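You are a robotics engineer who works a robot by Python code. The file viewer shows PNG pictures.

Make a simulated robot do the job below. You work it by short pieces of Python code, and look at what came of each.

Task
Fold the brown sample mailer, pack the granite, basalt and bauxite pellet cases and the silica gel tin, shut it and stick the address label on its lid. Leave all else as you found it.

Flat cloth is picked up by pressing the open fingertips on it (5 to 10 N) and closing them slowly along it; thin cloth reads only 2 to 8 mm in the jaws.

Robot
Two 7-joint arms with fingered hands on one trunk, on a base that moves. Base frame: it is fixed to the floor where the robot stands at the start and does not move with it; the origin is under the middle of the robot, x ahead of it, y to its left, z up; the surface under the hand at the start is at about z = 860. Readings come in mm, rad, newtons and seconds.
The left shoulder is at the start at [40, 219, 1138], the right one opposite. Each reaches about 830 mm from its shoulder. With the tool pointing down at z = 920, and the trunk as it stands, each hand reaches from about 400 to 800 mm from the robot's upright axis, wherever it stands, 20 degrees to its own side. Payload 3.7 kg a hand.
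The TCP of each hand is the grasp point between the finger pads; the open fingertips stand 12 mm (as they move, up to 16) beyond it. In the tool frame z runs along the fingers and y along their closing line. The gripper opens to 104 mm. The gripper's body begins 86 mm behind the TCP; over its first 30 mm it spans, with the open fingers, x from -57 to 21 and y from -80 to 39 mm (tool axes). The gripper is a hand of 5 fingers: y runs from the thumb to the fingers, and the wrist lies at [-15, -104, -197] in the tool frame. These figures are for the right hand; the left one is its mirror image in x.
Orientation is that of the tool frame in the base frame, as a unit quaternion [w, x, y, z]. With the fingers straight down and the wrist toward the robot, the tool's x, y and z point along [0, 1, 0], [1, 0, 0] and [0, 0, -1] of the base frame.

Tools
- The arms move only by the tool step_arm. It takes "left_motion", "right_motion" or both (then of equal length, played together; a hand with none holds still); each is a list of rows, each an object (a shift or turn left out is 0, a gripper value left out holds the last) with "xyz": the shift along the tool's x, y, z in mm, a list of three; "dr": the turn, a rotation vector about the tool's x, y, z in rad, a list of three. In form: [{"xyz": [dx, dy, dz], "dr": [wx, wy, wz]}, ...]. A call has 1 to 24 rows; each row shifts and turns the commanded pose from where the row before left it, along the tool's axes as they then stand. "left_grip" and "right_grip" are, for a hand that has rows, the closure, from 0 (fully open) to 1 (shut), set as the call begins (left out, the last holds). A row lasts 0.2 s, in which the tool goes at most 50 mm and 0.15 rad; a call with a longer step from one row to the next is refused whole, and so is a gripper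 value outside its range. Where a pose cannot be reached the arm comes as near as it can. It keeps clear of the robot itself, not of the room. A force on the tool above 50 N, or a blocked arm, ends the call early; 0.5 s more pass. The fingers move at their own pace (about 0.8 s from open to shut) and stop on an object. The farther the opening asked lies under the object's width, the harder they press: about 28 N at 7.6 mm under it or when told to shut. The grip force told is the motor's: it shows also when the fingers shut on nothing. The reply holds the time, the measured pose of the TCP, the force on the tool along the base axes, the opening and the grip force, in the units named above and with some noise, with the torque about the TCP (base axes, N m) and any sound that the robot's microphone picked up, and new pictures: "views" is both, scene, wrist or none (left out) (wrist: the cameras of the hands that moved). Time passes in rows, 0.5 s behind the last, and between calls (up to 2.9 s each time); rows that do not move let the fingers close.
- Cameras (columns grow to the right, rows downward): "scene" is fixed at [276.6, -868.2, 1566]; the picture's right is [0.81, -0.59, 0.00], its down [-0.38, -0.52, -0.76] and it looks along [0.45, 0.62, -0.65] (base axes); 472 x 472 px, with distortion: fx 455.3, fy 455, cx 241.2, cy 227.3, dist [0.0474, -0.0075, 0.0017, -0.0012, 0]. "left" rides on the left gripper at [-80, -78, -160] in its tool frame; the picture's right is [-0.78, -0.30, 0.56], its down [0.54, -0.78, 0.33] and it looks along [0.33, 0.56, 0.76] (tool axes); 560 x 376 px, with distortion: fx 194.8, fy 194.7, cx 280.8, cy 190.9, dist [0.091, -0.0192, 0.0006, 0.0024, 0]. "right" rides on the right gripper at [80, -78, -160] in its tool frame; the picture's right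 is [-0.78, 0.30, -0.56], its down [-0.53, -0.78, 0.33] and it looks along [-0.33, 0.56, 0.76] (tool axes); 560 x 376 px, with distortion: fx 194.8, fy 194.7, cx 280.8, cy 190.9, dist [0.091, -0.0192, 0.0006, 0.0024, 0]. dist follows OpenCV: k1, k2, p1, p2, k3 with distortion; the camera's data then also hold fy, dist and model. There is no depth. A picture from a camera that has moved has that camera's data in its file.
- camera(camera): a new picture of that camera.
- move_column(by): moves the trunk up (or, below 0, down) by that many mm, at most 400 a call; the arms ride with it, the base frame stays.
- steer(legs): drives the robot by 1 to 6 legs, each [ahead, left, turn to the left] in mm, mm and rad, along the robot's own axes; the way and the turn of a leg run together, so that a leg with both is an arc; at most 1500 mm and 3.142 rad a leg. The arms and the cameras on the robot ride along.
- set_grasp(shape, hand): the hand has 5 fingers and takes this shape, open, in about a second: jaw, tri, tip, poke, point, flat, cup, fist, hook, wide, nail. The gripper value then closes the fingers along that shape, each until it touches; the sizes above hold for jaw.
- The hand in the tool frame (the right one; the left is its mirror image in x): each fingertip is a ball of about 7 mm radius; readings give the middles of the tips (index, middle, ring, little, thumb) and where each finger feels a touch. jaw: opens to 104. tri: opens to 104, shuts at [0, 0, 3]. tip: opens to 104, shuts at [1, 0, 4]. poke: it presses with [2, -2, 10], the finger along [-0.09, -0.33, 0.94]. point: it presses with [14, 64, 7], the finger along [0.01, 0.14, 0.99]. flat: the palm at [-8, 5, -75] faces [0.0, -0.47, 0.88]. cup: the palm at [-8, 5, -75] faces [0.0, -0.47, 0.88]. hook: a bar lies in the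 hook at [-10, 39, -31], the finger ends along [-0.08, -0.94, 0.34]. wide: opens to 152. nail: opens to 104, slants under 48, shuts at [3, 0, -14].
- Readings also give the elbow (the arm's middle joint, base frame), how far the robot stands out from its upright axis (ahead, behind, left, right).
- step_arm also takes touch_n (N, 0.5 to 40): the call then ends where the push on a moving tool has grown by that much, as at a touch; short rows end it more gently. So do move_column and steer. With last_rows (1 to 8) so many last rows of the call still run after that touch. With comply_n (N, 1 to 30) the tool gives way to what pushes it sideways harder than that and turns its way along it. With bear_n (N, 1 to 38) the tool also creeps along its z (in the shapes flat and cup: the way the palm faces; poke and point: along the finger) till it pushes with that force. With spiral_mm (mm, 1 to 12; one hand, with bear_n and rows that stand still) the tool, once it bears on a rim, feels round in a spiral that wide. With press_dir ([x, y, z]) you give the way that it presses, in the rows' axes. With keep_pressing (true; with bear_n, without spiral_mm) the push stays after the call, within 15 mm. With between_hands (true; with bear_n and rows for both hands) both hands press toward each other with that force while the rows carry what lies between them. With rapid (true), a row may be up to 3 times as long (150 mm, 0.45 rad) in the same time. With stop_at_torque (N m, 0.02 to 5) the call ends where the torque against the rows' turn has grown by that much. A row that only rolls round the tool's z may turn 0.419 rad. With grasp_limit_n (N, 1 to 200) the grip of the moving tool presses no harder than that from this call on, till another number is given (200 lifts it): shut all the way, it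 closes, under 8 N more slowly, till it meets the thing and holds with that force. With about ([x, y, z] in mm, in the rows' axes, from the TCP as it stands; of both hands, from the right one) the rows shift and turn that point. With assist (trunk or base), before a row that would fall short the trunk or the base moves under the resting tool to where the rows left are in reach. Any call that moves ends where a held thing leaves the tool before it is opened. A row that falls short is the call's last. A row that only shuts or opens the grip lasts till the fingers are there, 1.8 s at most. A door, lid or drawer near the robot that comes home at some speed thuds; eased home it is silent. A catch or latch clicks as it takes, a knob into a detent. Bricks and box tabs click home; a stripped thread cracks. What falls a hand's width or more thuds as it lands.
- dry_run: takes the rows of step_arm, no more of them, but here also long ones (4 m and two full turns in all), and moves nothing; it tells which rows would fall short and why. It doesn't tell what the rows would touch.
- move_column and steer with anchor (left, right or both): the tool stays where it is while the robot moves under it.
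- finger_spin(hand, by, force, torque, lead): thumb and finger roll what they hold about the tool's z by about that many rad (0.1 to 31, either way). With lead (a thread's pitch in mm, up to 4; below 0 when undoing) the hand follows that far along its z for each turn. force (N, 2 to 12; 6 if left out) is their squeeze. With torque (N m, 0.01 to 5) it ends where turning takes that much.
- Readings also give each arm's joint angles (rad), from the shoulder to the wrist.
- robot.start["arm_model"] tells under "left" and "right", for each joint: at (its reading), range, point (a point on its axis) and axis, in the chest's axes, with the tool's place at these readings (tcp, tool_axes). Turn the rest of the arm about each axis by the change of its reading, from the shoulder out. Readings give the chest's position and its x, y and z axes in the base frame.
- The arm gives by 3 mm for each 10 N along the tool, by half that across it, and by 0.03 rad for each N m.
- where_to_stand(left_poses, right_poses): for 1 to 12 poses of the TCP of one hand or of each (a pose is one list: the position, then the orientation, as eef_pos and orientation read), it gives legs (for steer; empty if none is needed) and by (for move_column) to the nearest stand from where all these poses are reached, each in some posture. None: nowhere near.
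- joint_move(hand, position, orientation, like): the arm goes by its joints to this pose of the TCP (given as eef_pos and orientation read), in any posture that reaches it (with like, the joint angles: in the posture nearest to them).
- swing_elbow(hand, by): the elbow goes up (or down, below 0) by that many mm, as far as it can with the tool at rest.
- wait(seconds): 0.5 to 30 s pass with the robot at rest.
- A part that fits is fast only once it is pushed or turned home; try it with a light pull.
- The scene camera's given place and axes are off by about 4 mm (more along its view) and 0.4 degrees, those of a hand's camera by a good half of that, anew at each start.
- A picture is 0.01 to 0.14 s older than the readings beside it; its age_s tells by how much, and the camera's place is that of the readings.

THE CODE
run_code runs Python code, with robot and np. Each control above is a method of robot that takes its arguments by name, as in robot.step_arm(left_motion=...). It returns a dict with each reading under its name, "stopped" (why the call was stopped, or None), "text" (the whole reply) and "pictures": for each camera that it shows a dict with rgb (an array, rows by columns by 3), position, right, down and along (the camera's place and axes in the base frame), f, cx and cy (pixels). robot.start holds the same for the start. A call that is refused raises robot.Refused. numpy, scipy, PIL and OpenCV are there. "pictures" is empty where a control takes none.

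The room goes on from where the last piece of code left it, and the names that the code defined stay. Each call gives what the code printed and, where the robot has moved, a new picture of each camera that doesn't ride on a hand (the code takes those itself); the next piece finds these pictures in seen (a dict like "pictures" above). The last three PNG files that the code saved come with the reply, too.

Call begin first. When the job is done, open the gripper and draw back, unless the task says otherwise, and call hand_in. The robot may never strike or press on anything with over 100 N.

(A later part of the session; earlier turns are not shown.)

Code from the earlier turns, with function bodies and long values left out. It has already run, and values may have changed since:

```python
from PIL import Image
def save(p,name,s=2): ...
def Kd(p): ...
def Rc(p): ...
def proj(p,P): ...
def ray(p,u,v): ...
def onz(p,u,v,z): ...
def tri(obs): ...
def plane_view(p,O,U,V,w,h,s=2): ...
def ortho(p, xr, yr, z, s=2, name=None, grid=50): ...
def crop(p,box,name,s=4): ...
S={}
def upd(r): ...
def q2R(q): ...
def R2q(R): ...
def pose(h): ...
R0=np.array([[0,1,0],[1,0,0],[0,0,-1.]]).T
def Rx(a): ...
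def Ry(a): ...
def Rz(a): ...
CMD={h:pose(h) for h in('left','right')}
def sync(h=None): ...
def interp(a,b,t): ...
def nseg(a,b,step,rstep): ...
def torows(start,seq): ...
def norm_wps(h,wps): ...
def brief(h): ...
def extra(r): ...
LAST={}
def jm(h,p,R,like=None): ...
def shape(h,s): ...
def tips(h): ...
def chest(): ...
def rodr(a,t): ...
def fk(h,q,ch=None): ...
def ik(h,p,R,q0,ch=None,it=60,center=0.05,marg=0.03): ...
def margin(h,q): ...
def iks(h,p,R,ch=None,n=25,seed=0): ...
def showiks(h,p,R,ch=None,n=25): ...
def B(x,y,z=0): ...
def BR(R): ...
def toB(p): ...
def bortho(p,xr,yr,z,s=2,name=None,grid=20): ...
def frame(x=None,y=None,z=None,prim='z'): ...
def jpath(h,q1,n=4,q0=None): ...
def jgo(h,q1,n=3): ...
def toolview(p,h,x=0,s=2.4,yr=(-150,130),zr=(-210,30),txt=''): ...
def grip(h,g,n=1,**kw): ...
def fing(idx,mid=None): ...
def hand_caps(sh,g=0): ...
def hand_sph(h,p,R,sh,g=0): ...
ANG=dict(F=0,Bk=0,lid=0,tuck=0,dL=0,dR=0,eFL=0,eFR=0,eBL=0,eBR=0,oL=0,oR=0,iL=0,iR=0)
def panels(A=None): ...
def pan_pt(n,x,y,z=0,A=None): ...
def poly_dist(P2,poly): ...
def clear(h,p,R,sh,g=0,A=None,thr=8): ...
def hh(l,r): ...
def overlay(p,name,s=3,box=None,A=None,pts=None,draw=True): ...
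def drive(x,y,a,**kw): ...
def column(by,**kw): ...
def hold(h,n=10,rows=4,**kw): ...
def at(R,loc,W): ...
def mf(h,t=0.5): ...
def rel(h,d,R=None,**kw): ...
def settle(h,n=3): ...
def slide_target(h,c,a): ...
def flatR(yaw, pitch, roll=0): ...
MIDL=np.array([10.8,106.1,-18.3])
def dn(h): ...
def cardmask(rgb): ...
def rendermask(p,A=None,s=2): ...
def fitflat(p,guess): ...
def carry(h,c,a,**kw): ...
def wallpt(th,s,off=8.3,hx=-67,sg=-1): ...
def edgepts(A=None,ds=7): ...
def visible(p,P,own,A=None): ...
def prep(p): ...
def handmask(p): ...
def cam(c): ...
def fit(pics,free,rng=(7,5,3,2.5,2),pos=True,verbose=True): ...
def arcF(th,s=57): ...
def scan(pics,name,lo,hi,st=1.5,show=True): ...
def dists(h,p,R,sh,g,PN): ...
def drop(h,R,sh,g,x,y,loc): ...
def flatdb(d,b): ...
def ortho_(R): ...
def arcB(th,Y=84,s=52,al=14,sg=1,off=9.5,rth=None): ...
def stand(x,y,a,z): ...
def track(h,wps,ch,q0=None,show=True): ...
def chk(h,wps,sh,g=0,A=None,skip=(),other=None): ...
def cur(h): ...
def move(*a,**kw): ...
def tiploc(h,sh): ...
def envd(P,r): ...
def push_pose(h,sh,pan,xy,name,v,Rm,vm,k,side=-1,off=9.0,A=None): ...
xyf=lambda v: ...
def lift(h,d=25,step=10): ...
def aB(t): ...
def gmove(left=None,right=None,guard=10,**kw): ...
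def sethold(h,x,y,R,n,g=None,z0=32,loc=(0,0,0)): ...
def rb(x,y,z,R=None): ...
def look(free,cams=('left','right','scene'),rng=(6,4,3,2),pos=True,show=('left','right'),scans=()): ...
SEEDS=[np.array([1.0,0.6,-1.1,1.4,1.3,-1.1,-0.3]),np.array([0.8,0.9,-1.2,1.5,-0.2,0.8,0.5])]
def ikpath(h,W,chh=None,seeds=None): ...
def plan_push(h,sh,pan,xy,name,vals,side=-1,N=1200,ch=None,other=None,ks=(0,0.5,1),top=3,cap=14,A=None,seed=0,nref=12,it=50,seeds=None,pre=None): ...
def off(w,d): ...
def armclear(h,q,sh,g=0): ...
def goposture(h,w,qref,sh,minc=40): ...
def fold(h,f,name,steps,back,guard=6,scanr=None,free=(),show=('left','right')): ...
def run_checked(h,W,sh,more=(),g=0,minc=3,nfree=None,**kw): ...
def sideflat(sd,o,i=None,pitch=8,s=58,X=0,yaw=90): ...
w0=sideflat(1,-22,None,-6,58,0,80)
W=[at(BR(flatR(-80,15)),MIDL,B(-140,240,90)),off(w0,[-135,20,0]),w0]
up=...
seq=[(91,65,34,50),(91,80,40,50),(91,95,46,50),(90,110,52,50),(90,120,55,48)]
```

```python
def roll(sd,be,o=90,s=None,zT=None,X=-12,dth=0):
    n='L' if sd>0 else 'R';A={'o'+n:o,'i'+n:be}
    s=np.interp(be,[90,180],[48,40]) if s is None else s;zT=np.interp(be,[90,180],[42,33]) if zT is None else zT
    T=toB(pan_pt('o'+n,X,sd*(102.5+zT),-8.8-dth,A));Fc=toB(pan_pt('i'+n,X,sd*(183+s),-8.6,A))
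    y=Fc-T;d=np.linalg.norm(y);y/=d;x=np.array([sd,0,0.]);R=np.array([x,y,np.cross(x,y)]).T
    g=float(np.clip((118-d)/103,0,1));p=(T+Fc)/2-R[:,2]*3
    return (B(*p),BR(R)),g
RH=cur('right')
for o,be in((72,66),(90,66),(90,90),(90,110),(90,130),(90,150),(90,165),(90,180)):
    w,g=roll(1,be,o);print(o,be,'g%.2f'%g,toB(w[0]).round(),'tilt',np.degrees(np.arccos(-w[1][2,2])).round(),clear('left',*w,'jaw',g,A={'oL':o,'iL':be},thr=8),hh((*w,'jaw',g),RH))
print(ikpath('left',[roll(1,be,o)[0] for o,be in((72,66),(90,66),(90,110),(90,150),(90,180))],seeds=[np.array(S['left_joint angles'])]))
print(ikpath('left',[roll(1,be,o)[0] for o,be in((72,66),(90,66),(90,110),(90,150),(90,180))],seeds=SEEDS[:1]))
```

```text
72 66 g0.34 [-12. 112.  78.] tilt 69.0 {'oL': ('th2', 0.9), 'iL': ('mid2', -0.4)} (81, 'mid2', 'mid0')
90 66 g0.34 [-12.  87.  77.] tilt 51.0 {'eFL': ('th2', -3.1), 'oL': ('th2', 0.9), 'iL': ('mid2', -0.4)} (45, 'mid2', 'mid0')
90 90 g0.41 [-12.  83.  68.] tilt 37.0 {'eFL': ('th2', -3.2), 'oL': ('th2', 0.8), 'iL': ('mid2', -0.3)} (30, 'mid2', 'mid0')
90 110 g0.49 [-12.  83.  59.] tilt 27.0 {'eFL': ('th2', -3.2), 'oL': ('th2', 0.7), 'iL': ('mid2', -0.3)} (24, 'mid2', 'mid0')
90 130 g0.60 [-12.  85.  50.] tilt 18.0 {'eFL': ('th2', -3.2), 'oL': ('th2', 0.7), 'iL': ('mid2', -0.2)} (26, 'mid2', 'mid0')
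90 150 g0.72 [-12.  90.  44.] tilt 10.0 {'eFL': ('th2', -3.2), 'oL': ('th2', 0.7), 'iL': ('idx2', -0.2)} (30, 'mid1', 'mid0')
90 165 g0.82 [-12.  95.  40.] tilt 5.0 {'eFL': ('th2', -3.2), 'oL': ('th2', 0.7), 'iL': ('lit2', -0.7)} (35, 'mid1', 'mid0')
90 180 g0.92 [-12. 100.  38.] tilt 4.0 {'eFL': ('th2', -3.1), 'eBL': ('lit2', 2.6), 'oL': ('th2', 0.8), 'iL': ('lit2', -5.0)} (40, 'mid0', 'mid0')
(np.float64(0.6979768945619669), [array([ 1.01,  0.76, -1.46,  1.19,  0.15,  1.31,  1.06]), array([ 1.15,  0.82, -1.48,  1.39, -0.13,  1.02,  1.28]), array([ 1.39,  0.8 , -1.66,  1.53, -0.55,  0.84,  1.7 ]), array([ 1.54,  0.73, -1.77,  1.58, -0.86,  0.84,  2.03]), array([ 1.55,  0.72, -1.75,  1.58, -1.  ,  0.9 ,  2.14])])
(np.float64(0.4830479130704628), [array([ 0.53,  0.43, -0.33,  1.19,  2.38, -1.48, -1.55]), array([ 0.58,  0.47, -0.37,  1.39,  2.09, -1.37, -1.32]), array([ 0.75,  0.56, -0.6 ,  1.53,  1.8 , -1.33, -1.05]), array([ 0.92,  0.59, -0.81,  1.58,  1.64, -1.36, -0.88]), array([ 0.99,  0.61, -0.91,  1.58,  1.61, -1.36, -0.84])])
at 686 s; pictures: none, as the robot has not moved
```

```python
W=[off(CMD['left'],[0,70,20])];assert chk('left',W,'flat')>5;move(left=W,step=20,quiet=True)
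shape('left','jaw');grip('left',0.2,3,grasp_limit_n=20)
w,g=roll(1,60,60)
run_checked('left',[off(w,[0,55,25]),w],'jaw',[roll(1,be,o)[0] for o,be in((90,66),(90,110),(90,150),(90,180))],g=0.25,lg=0.25)
for o,be in((75,66),(90,70),(90,90),(90,105),(90,120),(90,135),(90,150)):
    w,g=roll(1,be,o);gmove(left=[w],lg=g,guard=10,step=5);print(o,be,mf('left'),S['left_finger_gap'],S['left_grasp_force'],toB(tips('left'))[[1,4]].round().tolist())
ANG.update(oL=90,iL=148,eFL=90,eBL=90)
pics=look(['oL','iL','F','Bk'],rng=(4,3,2))
```

```text
left [(57.4, 'dL', 'ring2')]
['right_touch: [[10.0, 31.3, 12.9], -, -, -, [4.1, -35.0, 13.0]]', 'stops so far: 1, the hardest at 52 N'] [[-6.3, 59.1, 1.7], [11.5, 61.2, 4.5], [26.7, 65.6, -3.2], [43.6, 59.9, -21.1], [-7.6, -54.6, 2.6]]
left [(51.9, 'dL', 'lit2'), (10.6, 'oL', 'th2')]
every row is in reach
left fingertips at the last pose, as now bent (base frame): [[550.0, 255.0, 898.0], [567.0, 254.0, 898.0], [583.0, 254.0, 902.0], [598.0, 257.0, 915.0], [559.0, 353.0, 892.0]]
75 66 (array([-0.45,  0.59,  0.01]), [None, None, None, None, [0.4, -40.1, 9.1]]) 69.9 0.0 [[0.0, 84.0, 114.0], [-10.0, 119.0, 37.0]]
90 70 (array([-0.43,  3.55, -0.72]), [None, [10.6, 41.9, 11.7], None, None, [0.1, -39.3, 7.1]]) 67.6 0.0 [[1.0, 55.0, 104.0], [-9.0, 112.0, 40.0]]
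90 90 (array([-0.05,  3.12,  0.51]), [None, [11.8, 38.1, 11.8], None, None, [-0.1, -35.0, 6.9]]) 62.0 2.1 [[1.0, 47.0, 88.0], [-10.0, 112.0, 42.0]]
90 105 (array([1.08, 4.1 , 2.41]), [[-5.7, 31.1, 8.9], [11.2, 35.0, 12.0], None, None, [-0.1, -30.7, 6.1]]) 56.5 5.1 [[0.0, 47.0, 77.0], [-10.0, 112.0, 42.0]]
90 120 (array([0.01, 3.21, 4.01]), [[-6.2, 28.9, 7.7], [11.8, 31.1, 10.4], None, None, [0.6, -29.3, 5.2]]) 51.4 5.0 [[1.0, 48.0, 66.0], [-10.0, 112.0, 40.0]]
90 135 (array([0.84, 2.22, 2.79]), [[-5.6, 25.0, 7.5], [11.4, 25.0, 8.0], [26.8, 22.3, 3.8], None, [-0.2, -24.2, 4.0]]) 44.7 5.3 [[1.0, 53.0, 54.0], [-10.0, 111.0, 39.0]]
90 150 (array([0.3 , 3.36, 2.82]), [[-5.6, 17.0, 6.3], None, None, None, [-0.4, -17.4, 3.5]]) 33.6 12.3 [[1.0, 65.0, 44.0], [-9.0, 111.0, 38.0]]
fit {'x': '566.2±0.1', 'y': '204.3±0.1', 'a': '-1.8±0.0', 'oL': '91.8±0.4', 'iL': '141.9±3.9', 'F': '84.0±0.1', 'Bk': '85.6±0.1'} n [211, 199, 396] mad 0.51
at 710 s; pictures: scene, l.png, r.png
```

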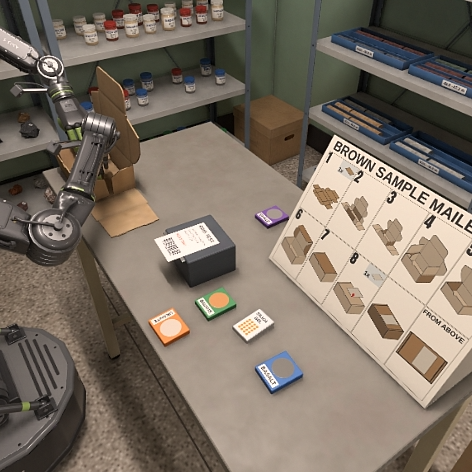

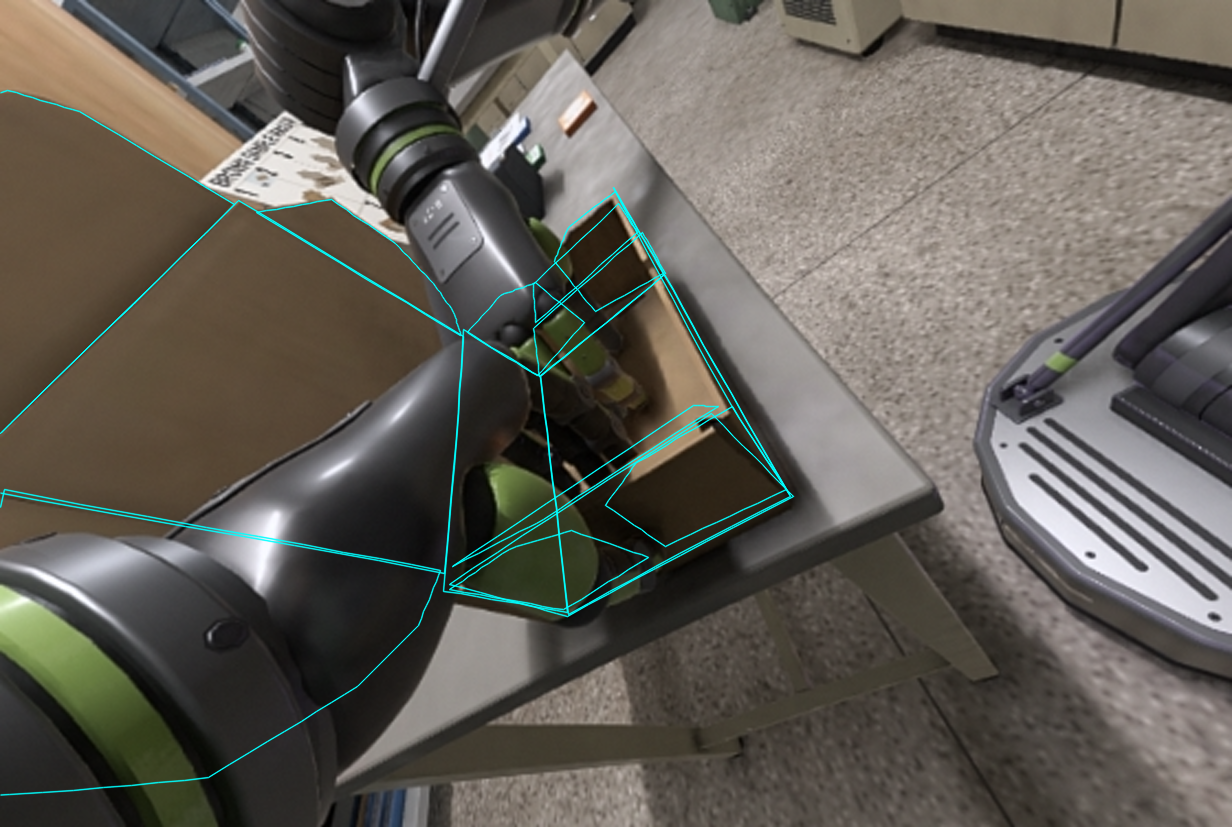

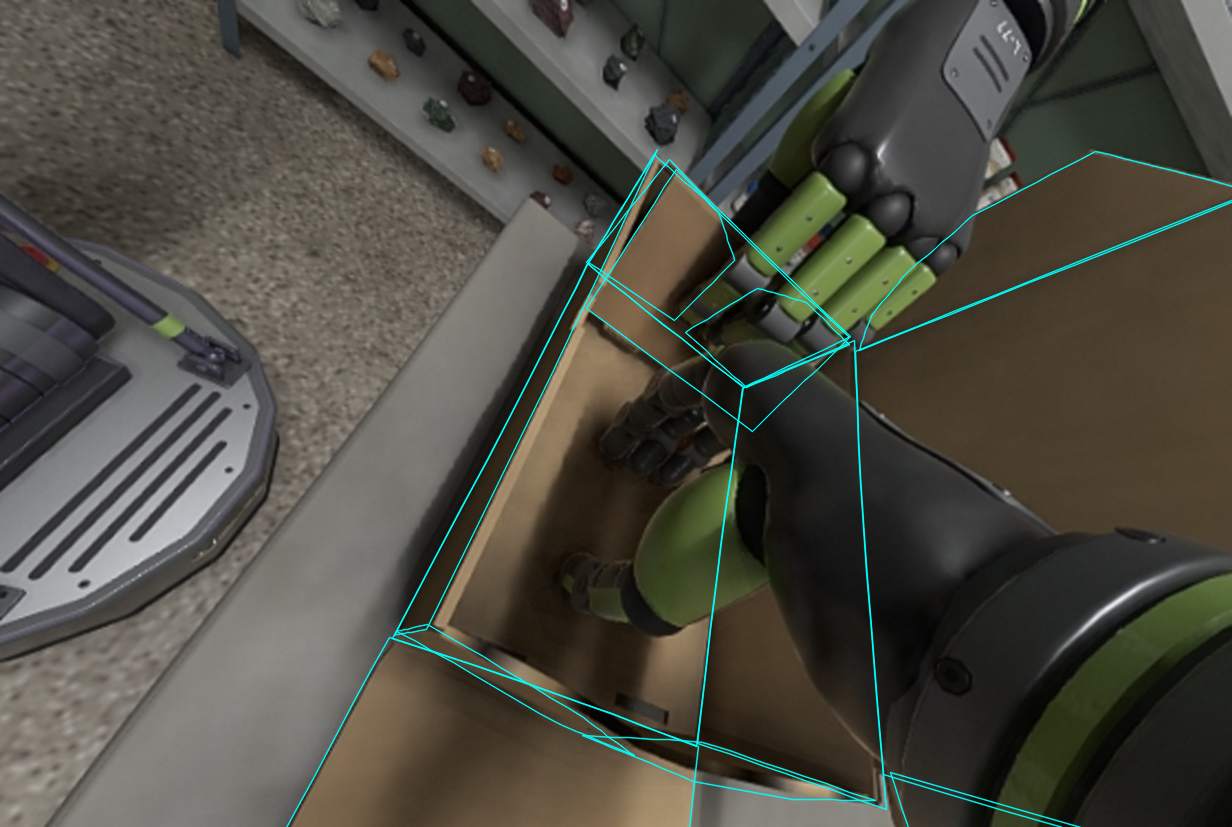

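```python
for o,be in((89,160),(89,170),(89,180)):
    w,g=roll(1,be,o);r=gmove(left=[w],lg=g,guard=12,step=4,grasp_limit_n=25);print(extra(r));print(o,be,mf('left'),S['left_finger_gap'],S['left_grasp_force'],toB(tips('left'))[[1,4]].round().tolist())
ANG.update(iL=175)
pics=[cam('right'),cam('left')];crop(pics[0],(230,40,430,220),'r.png',6);save(pics[1],'l.png',2.2)
```

```text
['left_touch: [[-6.0, 8.8, 3.9], -, -, -, [0.4, -11.1, 3.6]]', 'right_touch: [[10.2, 32.0, 12.5], [-6.6, 30.3, 11.8], -, -, [4.0, -35.7, 12.0]]', "left joints allow a turn about the tool's z of: [5.411, -0.524]", 'stops so far: 1, the hardest at 52 N']
89 160 (array([0.46, 4.67, 3.34]), [[-5.3, 12.2, 5.4], None, [27.5, 11.4, 2.0], None, [0.9, -14.0, 4.2]]) 23.6 2.7 [[0.0, 72.0, 40.0], [-10.0, 110.0, 35.0]]
['left_touch: [[-6.3, 11.1, 4.6], [10.6, 10.3, 2.8], [28.2, 10.1, 1.5], -, [0.2, -9.0, 2.1]]', 'right_touch: [[8.6, 32.7, 11.6], -, -, -, [4.3, -35.1, 11.4]]', "left joints allow a turn about the tool's z of: [5.411, -0.524]", 'stops so far: 1, the hardest at 52 N']
89 170 (array([0.08, 5.  , 3.57]), [[-5.4, 8.7, 4.1], [11.1, 8.3, 4.3], [27.0, 9.3, 1.7], None, [-0.4, -10.4, 2.8]]) 19.0 10.8 [[1.0, 80.0, 39.0], [-10.0, 110.0, 36.0]]
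['left_touch: [[-6.0, 10.1, 4.9], [11.0, 10.0, 2.3], [26.5, 10.1, 0.4], -, [0.2, -8.5, 1.5]]', 'right_touch: [[10.2, 32.4, 12.4], -, -, -, [4.0, -34.9, 12.6]]', "left joints allow a turn about the tool's z of: [5.411, -0.524]", 'stops so far: 1, the hardest at 52 N']
89 180 (array([-0.43,  1.51,  5.54]), [[-5.9, 9.7, 3.1], [12.5, 7.9, 3.4], [27.9, 9.6, -0.2], None, [-0.5, -9.1, 1.8]]) 16.5 24.9 [[0.0, 83.0, 39.0], [-11.0, 112.0, 37.0]]
at 714 s; pictures: scene, r.png, l.png
```

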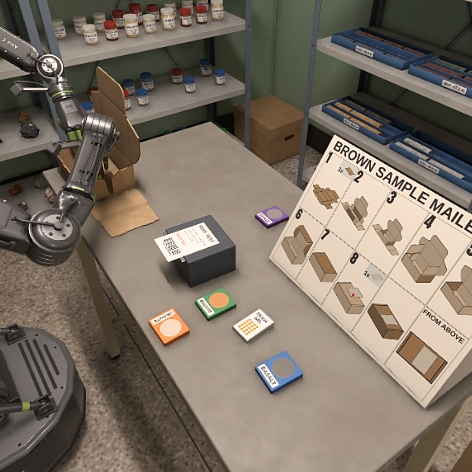

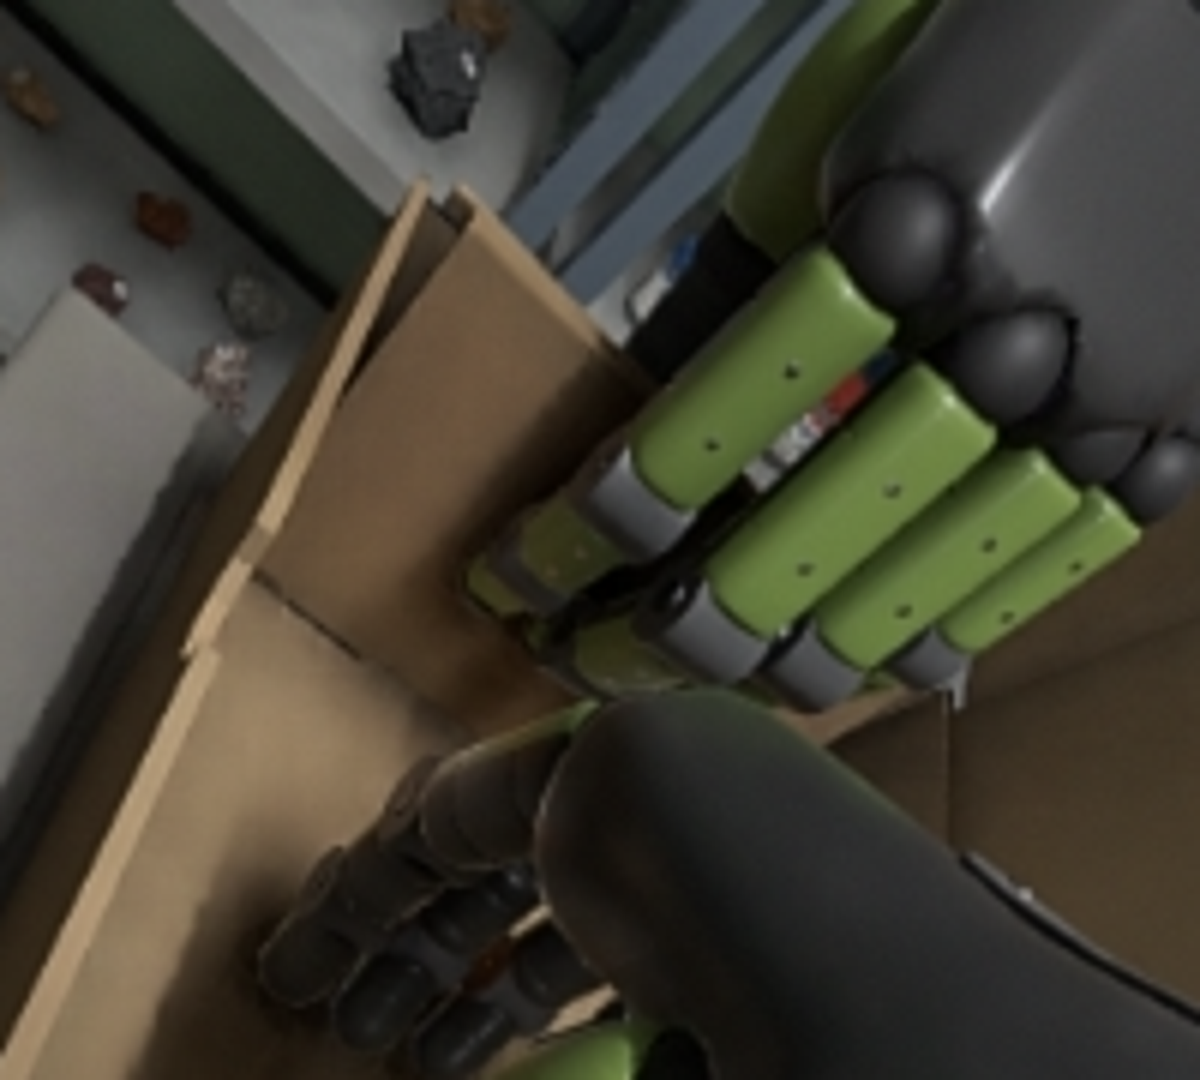

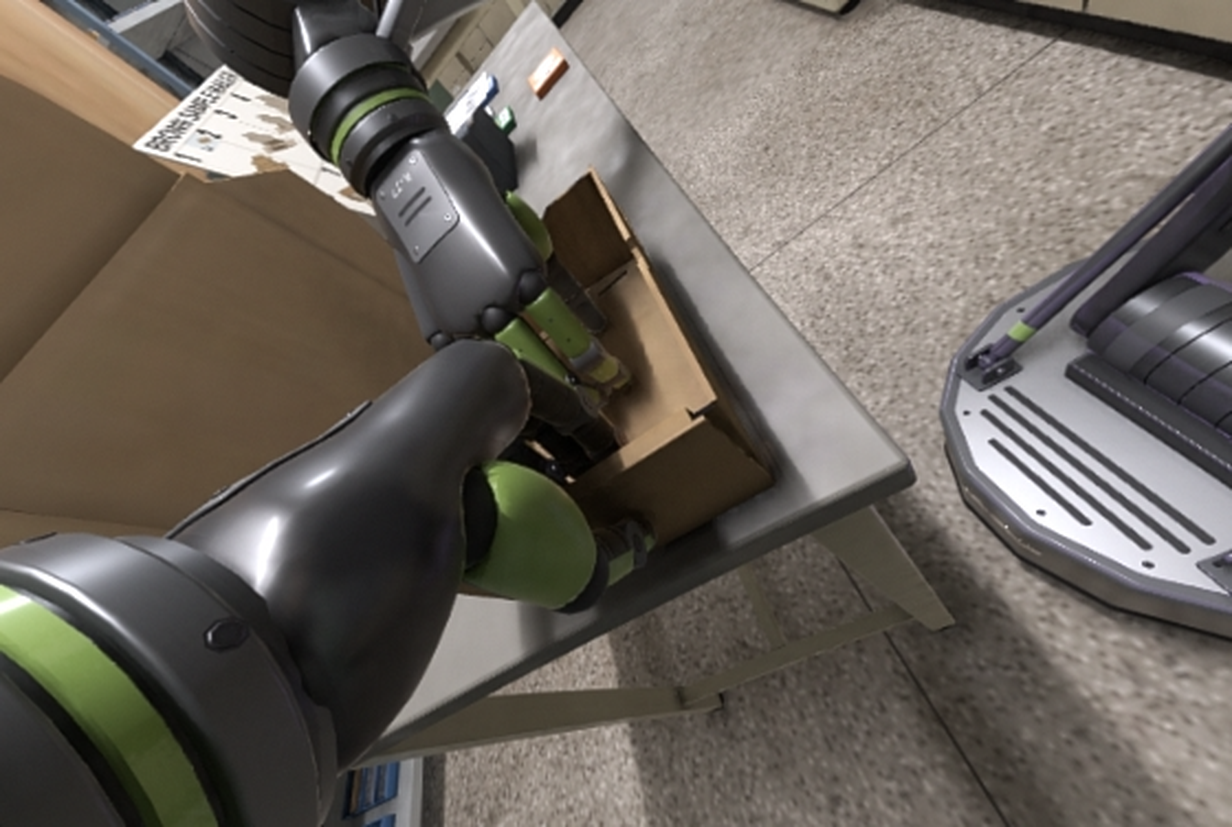

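```python
print(LAST['r']['text'])
Rv=BR(Rz(-90)@R0)
for z,Y in((26,94),(17,93)):print(clear('left',B(-12,Y,z),Rv,'jaw',0.76,A={'oL':90,'iL':163},thr=6))
r=gmove(left=[(B(-12,93,36),Rv)],lg=0.74,guard=12,step=3);print(mf('left'),S['left_finger_gap'])
r=gmove(left=[(B(-12,92.5,18),Rv)],guard=12,step=3);print(mf('left'),S['left_finger_gap'],toB(tips('left'))[[1,4]].round().tolist())
r=gmove(left=[(B(-12,95,18),Rv)],lg=0.82,guard=15,step=1,grasp_limit_n=200);print(extra(r),mf('left'),S['left_finger_gap'],S['left_grasp_force'])
r=gmove(left=[(B(-12,98,18),Rv)],lg=1,guard=15,step=0.7);print(extra(r),mf('left'),S['left_finger_gap'],S['left_grasp_force'],toB(tips('left'))[[1,4]].round().tolist())
pics=[cam('right'),cam('left')];crop(pics[0],(230,40,430,220),'r.png',6)
```

```text
time_s: 713.7
left_eef_pos: [558.2, 302.1, 901.6]
left_orientation: [0.045, 0.999, -0.017, -0.001]
left_wrist_force: [-0.4, 1.7, 6.0]
left_wrist_torque: [-0.05, -0.04, -0.09]
left_finger_gap: 17.0
left_grasp_force: 25.2
left_shape: jaw
left_fingertips: [[-6.4, 13.8, 2.9], [11.2, 15.2, 2.2], [27.0, 15.2, 0.0], [42.6, 13.8, -12.3], [-0.1, -14.3, 1.8]]
left_touch: [[-6.0, 10.1, 4.9], [11.0, 10.0, 2.3], [26.5, 10.1, 0.4], -, [0.2, -8.5, 1.5]]
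left_joint angles: [1.871, 0.606, -2.264, 1.587, -0.452, 0.684, 1.787]
left_elbow: [388.5, 597.2, 1227.5]
right_eef_pos: [552.4, 174.1, 875.4]
right_orientation: [0.004, 0.034, 0.999, 0.004]
right_wrist_force: [1.0, -0.4, 23.3]
right_still pressing with: 24
right_wrist_torque: [-0.39, 0.17, -0.09]
right_finger_gap: 46.8
right_grasp_force: 0.1
right_shape: jaw
right_fingertips: [[5.8, 30.6, 3.5], [-10.6, 30.1, 4.3], [-27.3, 31.4, 0.1], [-42.5, 32.7, -12.1], [0.0, -31.2, 3.3]]
right_touch: [[10.2, 32.4, 12.4], -, -, -, [4.0, -34.9, 12.6]]
right_joint angles: [0.927, 0.478, -0.92, 1.63, 1.372, -1.33, -0.618]
right_elbow: [367.3, -138.7, 991.4]
left joints allow a turn about the tool's z of: [5.411, -0.524]
trunk travel left (down, up): [-395.0, 77.0]
robot x, y, heading: [86.2, 208.7, -0.002]
stands out: [542.0, 347.0, 467.0, 428.0]
chest position: [87.2, 210.2, 1158.5]
chest axes: [[1.0, 0.0018, 0.0002], [-0.0018, 1.0, -0.0006], [-0.0002, 0.0006, 1.0]]
stops so far: 1, the hardest at 52 N
{'eFL': ('th2', 5.7), 'oL': ('th2', 3.2), 'iL': ('idx2', -2.9)}
{'base': ('mid2', 4.0), 'eFL': ('th2', 4.7), 'oL': ('th2', 2.2), 'iL': ('idx2', -4.6)}
(array([-0.06,  1.83,  1.07]), [[-5.6, 13.8, 5.9], None, None, None, [1.4, -13.3, 2.4]]) 29.3
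(array([0.38, 0.67, 1.32]), [[-6.2, 13.3, 5.4], None, None, None, [0.7, -16.1, 2.8]]) 25.9 [[3.0, 68.0, 16.0], [-8.0, 112.0, 16.0]]
['left_touch: [[-5.6, 6.6, 4.0], -, -, -, [-0.1, -11.5, 2.7]]', 'right_touch: [[9.3, 30.7, 11.8], -, -, -, [3.9, -34.6, 12.0]]', "left joints allow a turn about the tool's z of: [5.411, -0.349]", 'stops so far: 1, the hardest at 52 N'] (array([-0.12,  4.49,  1.32]), [[-6.3, 6.8, 3.9], None, None, None, [0.3, -12.3, 2.4]]) 19.5 7.9
['left_touch: [[-2.7, 3.8, 2.2], [12.0, 4.0, 0.7], [26.9, 4.5, -0.9], -, [1.2, -5.7, 1.4]]', 'right_touch: [[10.3, 31.4, 12.1], [-6.5, 29.6, 11.6], -, -, [3.9, -35.8, 12.2]]', "left joints allow a turn about the tool's z of: [5.411, -0.349]", 'stops so far: 1, the hardest at 52 N'] (array([0.15, 7.69, 0.07]), [[-3.5, 3.5, 2.0], [9.3, 4.2, 1.0], [26.9, 4.5, -1.2], None, [1.0, -7.0, 0.8]]) 11.8 27.9 [[-2.0, 88.0, 13.0], [-11.0, 108.0, 13.0]]
at 723 s; pictures: scene, r.png
```

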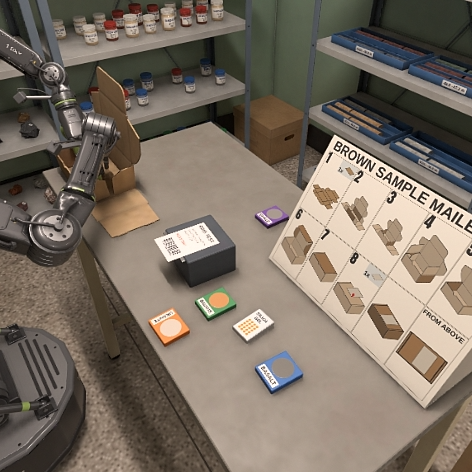

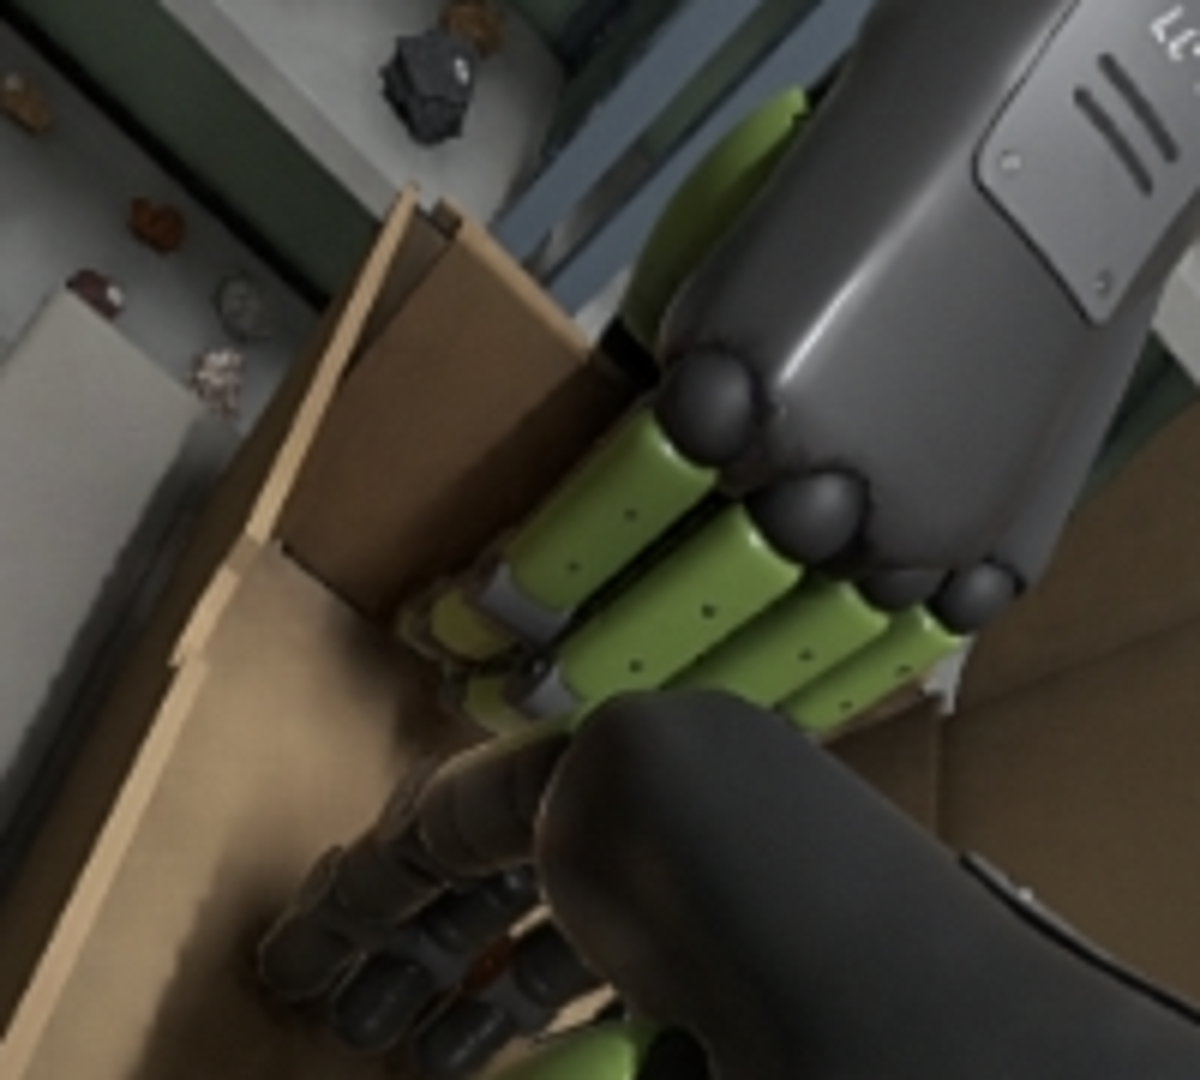

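```python
print({k:v for k,v in S.items() if not k.startswith(('left_','right_'))})
SEENK=set(S.keys())
def upd(r):
    for k,v in r.items():
        if k not in('pictures','text'):
            S[k]=v
    for l in r['text'].split('\n'):
        if any(w in l.lower() for w in('sound','click','heard','thud','crack','microph')):print('  SOUND:',l)
    return r
gmove(left=[(B(-12,101,18),Rv)],lg=1,guard=15,step=0.7);print(mf('left',1),S['left_finger_gap'],S['left_grasp_force'])
r=grip('left',0.8,5);print(mf('left'),S['left_finger_gap'],S['left_grasp_force'])
pics=[cam('right'),cam('left')];crop(pics[0],(230,40,430,220),'r.png',6)
```

```text
{'stopped': None, 'time_s': 722.5, 'trunk travel left (down, up)': [-395.0, 77.0], 'robot x, y, heading': [86.2, 208.8, -0.002], 'stands out': [542.0, 349.0, 453.0, 428.0], 'chest position': [87.2, 210.6, 1157.5], 'chest axes': [[1.0, 0.0019, 0.0], [-0.0019, 1.0, -0.0011], [0.0, 0.0011, 1.0]], 'arm_model': {'left': {'at': [1.86872, 0.34226, -1.33046, 1.83207, 1.27985, -1.76348, 1.42314], 'range': [[-1.15192, 2.96706], [-0.40143, 2.56563], [-2.56563, 2.56563], [0.03491, 2.51327], [-2.86234, 2.86234], [-2.00713, 2.00713], [-3.00197, 3.00197]], 'point': [[37.8, 152.4, 0.4], [37.8, 220.9, 0.3], [123.5, 252.9, 26.7], [328.1, 309.2, 94.9], [346.8, 220.1, 124.6], [346.9, 26.9, 172.9], [380.1, 26.9, 129.1]], 'axis': [[0.0, -1.0, 0.0016], [-0.2953, 0.0015, 0.9554], [-0.9, -0.3361, -0.2776], [0.3631, -0.2256, -0.904], [-0.0006, 0.9702, -0.2424], [-0.7884, -0.1495, -0.5967], [-0.6037, 0.0015, 0.7972]], 'slides': [False, False, False, False, False, False, False], 'tcp': [451.9, 11.5, -24.1], 'tool_axes': [[-0.0011, 1.0, -0.0027], [1.0, 0.0011, 0.0023], [0.0023, -0.0027, -1.0]]}, 'right': {'at': [1.17827, 1.17583, -0.6086, 1.92353, -1.90346, 1.64934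, -2.58693], 'range': [[-1.15192, 2.96706], [-0.40143, 2.56563], [-2.56563, 2.56563], [0.03491, 2.51327], [-2.86234, 2.86234], [-2.00713, 2.00713], [-3.00197, 3.00197]], 'point': [[37.8, -148.8, 0.9], [37.8, -217.4, 1.0], [71.7, -305.2, -12.8], [166.7, -505.8, -33.9], [237.8, -472.3, 21.0], [362.8, -367.5, 135.1], [396.1, -367.6, 91.3]], 'axis': [[0.0, -1.0, 0.0016], [-0.3807, -0.0014, -0.9247], [0.3558, -0.9232, -0.1451], [-0.4825, -0.3144, 0.8175], [0.6281, 0.5263, 0.5732], [-0.4194, 0.8494, -0.3203], [0.6042, -0.0022, -0.7969]], 'slides': [False, False, False, False, False, False, False], 'tcp': [467.9, -353.0, -61.9], 'tool_axes': [[0.0004, 1.0, -0.0025], [1.0, -0.0004, 0.003], [0.003, -0.0025, -1.0]]}}, 'right hand out of reach, approached as far as the arm can': 'row 1 (row 1: joint 7 at its end (1 is at the shoulder); short by 34.0 mm and 0.035 rad)', "right joints allow a turn about the tool's z of": [1.92, -2.443], "left joints allow a turn about the tool's z of": [5.411, -0.349], 'stopped in row 9 (left hand)': "the force on the tool changed by as much as was asked; the commanded pose now lies on the row's line, as far along as the tool got", 'stopped in row 9 (right hand)': "the force on the tool changed by as much as was asked; the commanded pose now lies on the row's line, as far along as the tool got", 'stopped in row 10 (left hand)': "the force on the tool changed by as much as was asked; the commanded pose now lies on the row's line, as far along as the tool got", 'stopped in row 10 (right hand)': "the force on the tool changed by as much as was asked; the commanded pose now lies on the row's line, as far along as the tool got", 'left hand out of reach, approached as far as the arm can': 'row 1 (row 1: joint 3, 5 at its end (1 is at the shoulder); short by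 9.0 mm and 0.017 rad)', 'stops so far': '1, the hardest at 52 N', 'stopped in row 4 (left hand)': 'the force on the tool passed its limit at 52 N (the readings are from after the stop); the commanded pose is now the measured one', 'stopped in row 3 (left hand)': 'the held thing left the tool; the commanded pose is now the measured one', 'stopped in row 8 (right hand)': "the force on the tool changed by as much as was asked; the commanded pose now lies on the row's line, as far along as the tool got"}
(array([ 0.72,  2.55, -0.26]), [[-5.4, 4.8, 2.0], [11.1, 5.0, 1.3], [28.1, 4.5, -0.8], None, [0.0, -5.0, 0.4]]) 10.6 28.1
(array([-0.17,  0.37,  0.  ]), None) 22.3 0.1
at 728 s; pictures: scene, r.png
```

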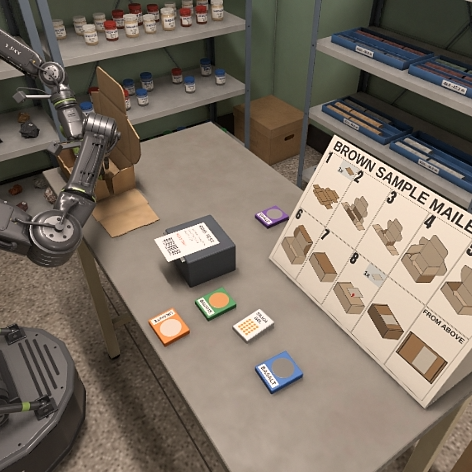

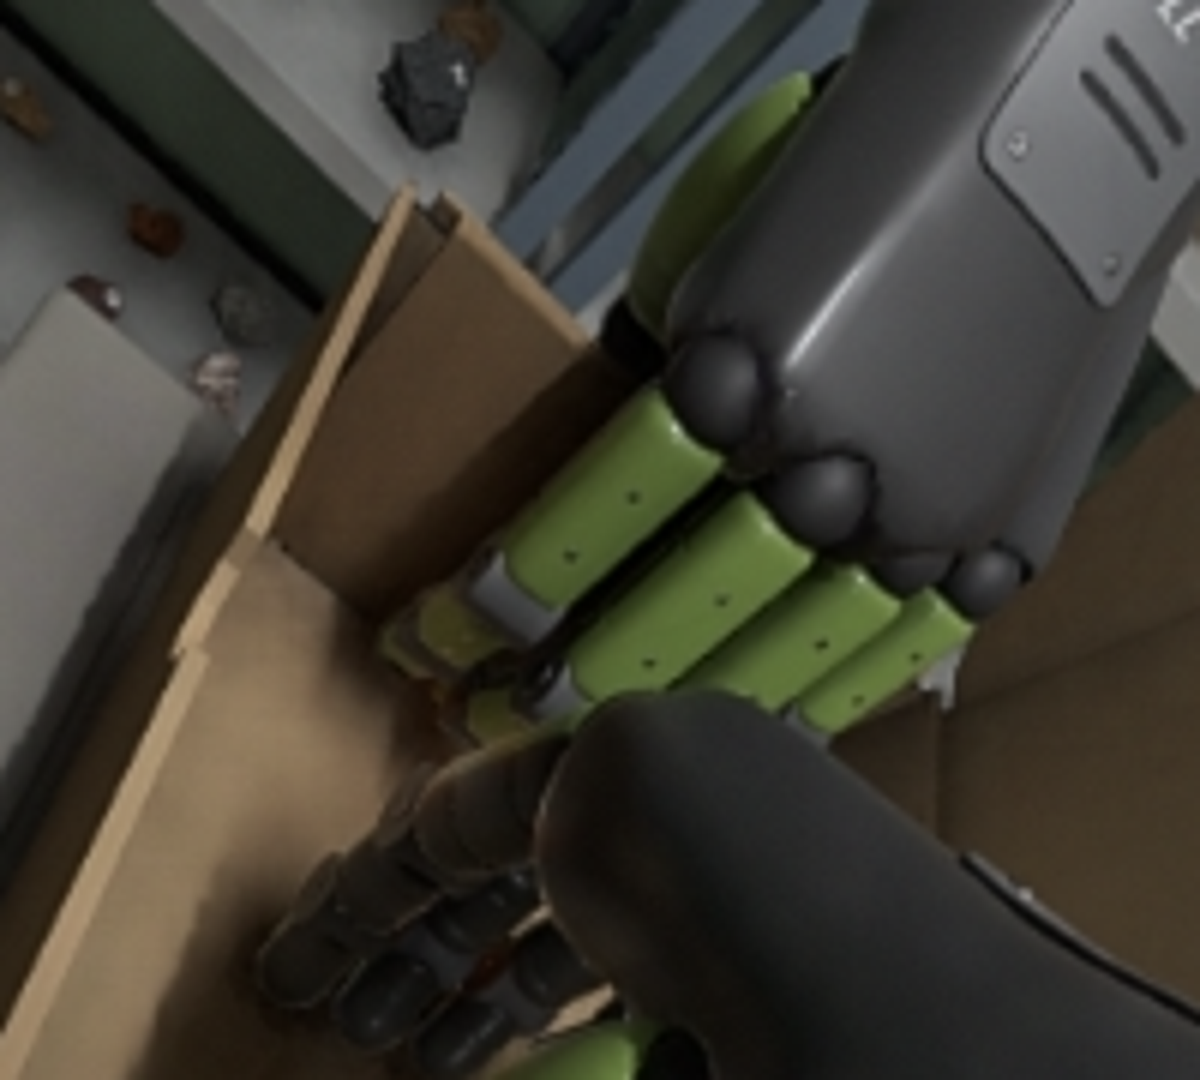

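```python
grip('left',0.68,3)
gmove(left=[(B(-12,98,100),Rv)],guard=5,step=8)
move(left=[(B(-20,260,150),Rv)],quiet=True)
ANG.update(oL=90,iL=180)
pics=look(['oL','iL','F','Bk'],rng=(4,3,2),show=('right',))
crop(pics[1],(230,40,430,220),'r2.png',6);crop(pics[0],(200,0,480,220),'l.png',5)
```

```text
fit {'x': '566.1±0.1', 'y': '202.6±0.1', 'a': '-1.6±0.0', 'oL': '90.8±0.3', 'iL': '174.5±0.7', 'F': '84.0±0.1', 'Bk': '85.7±0.1'} n [330, 285, 389] mad 0.49
at 735 s; pictures: scene, r.png, r2.png, l.png
```

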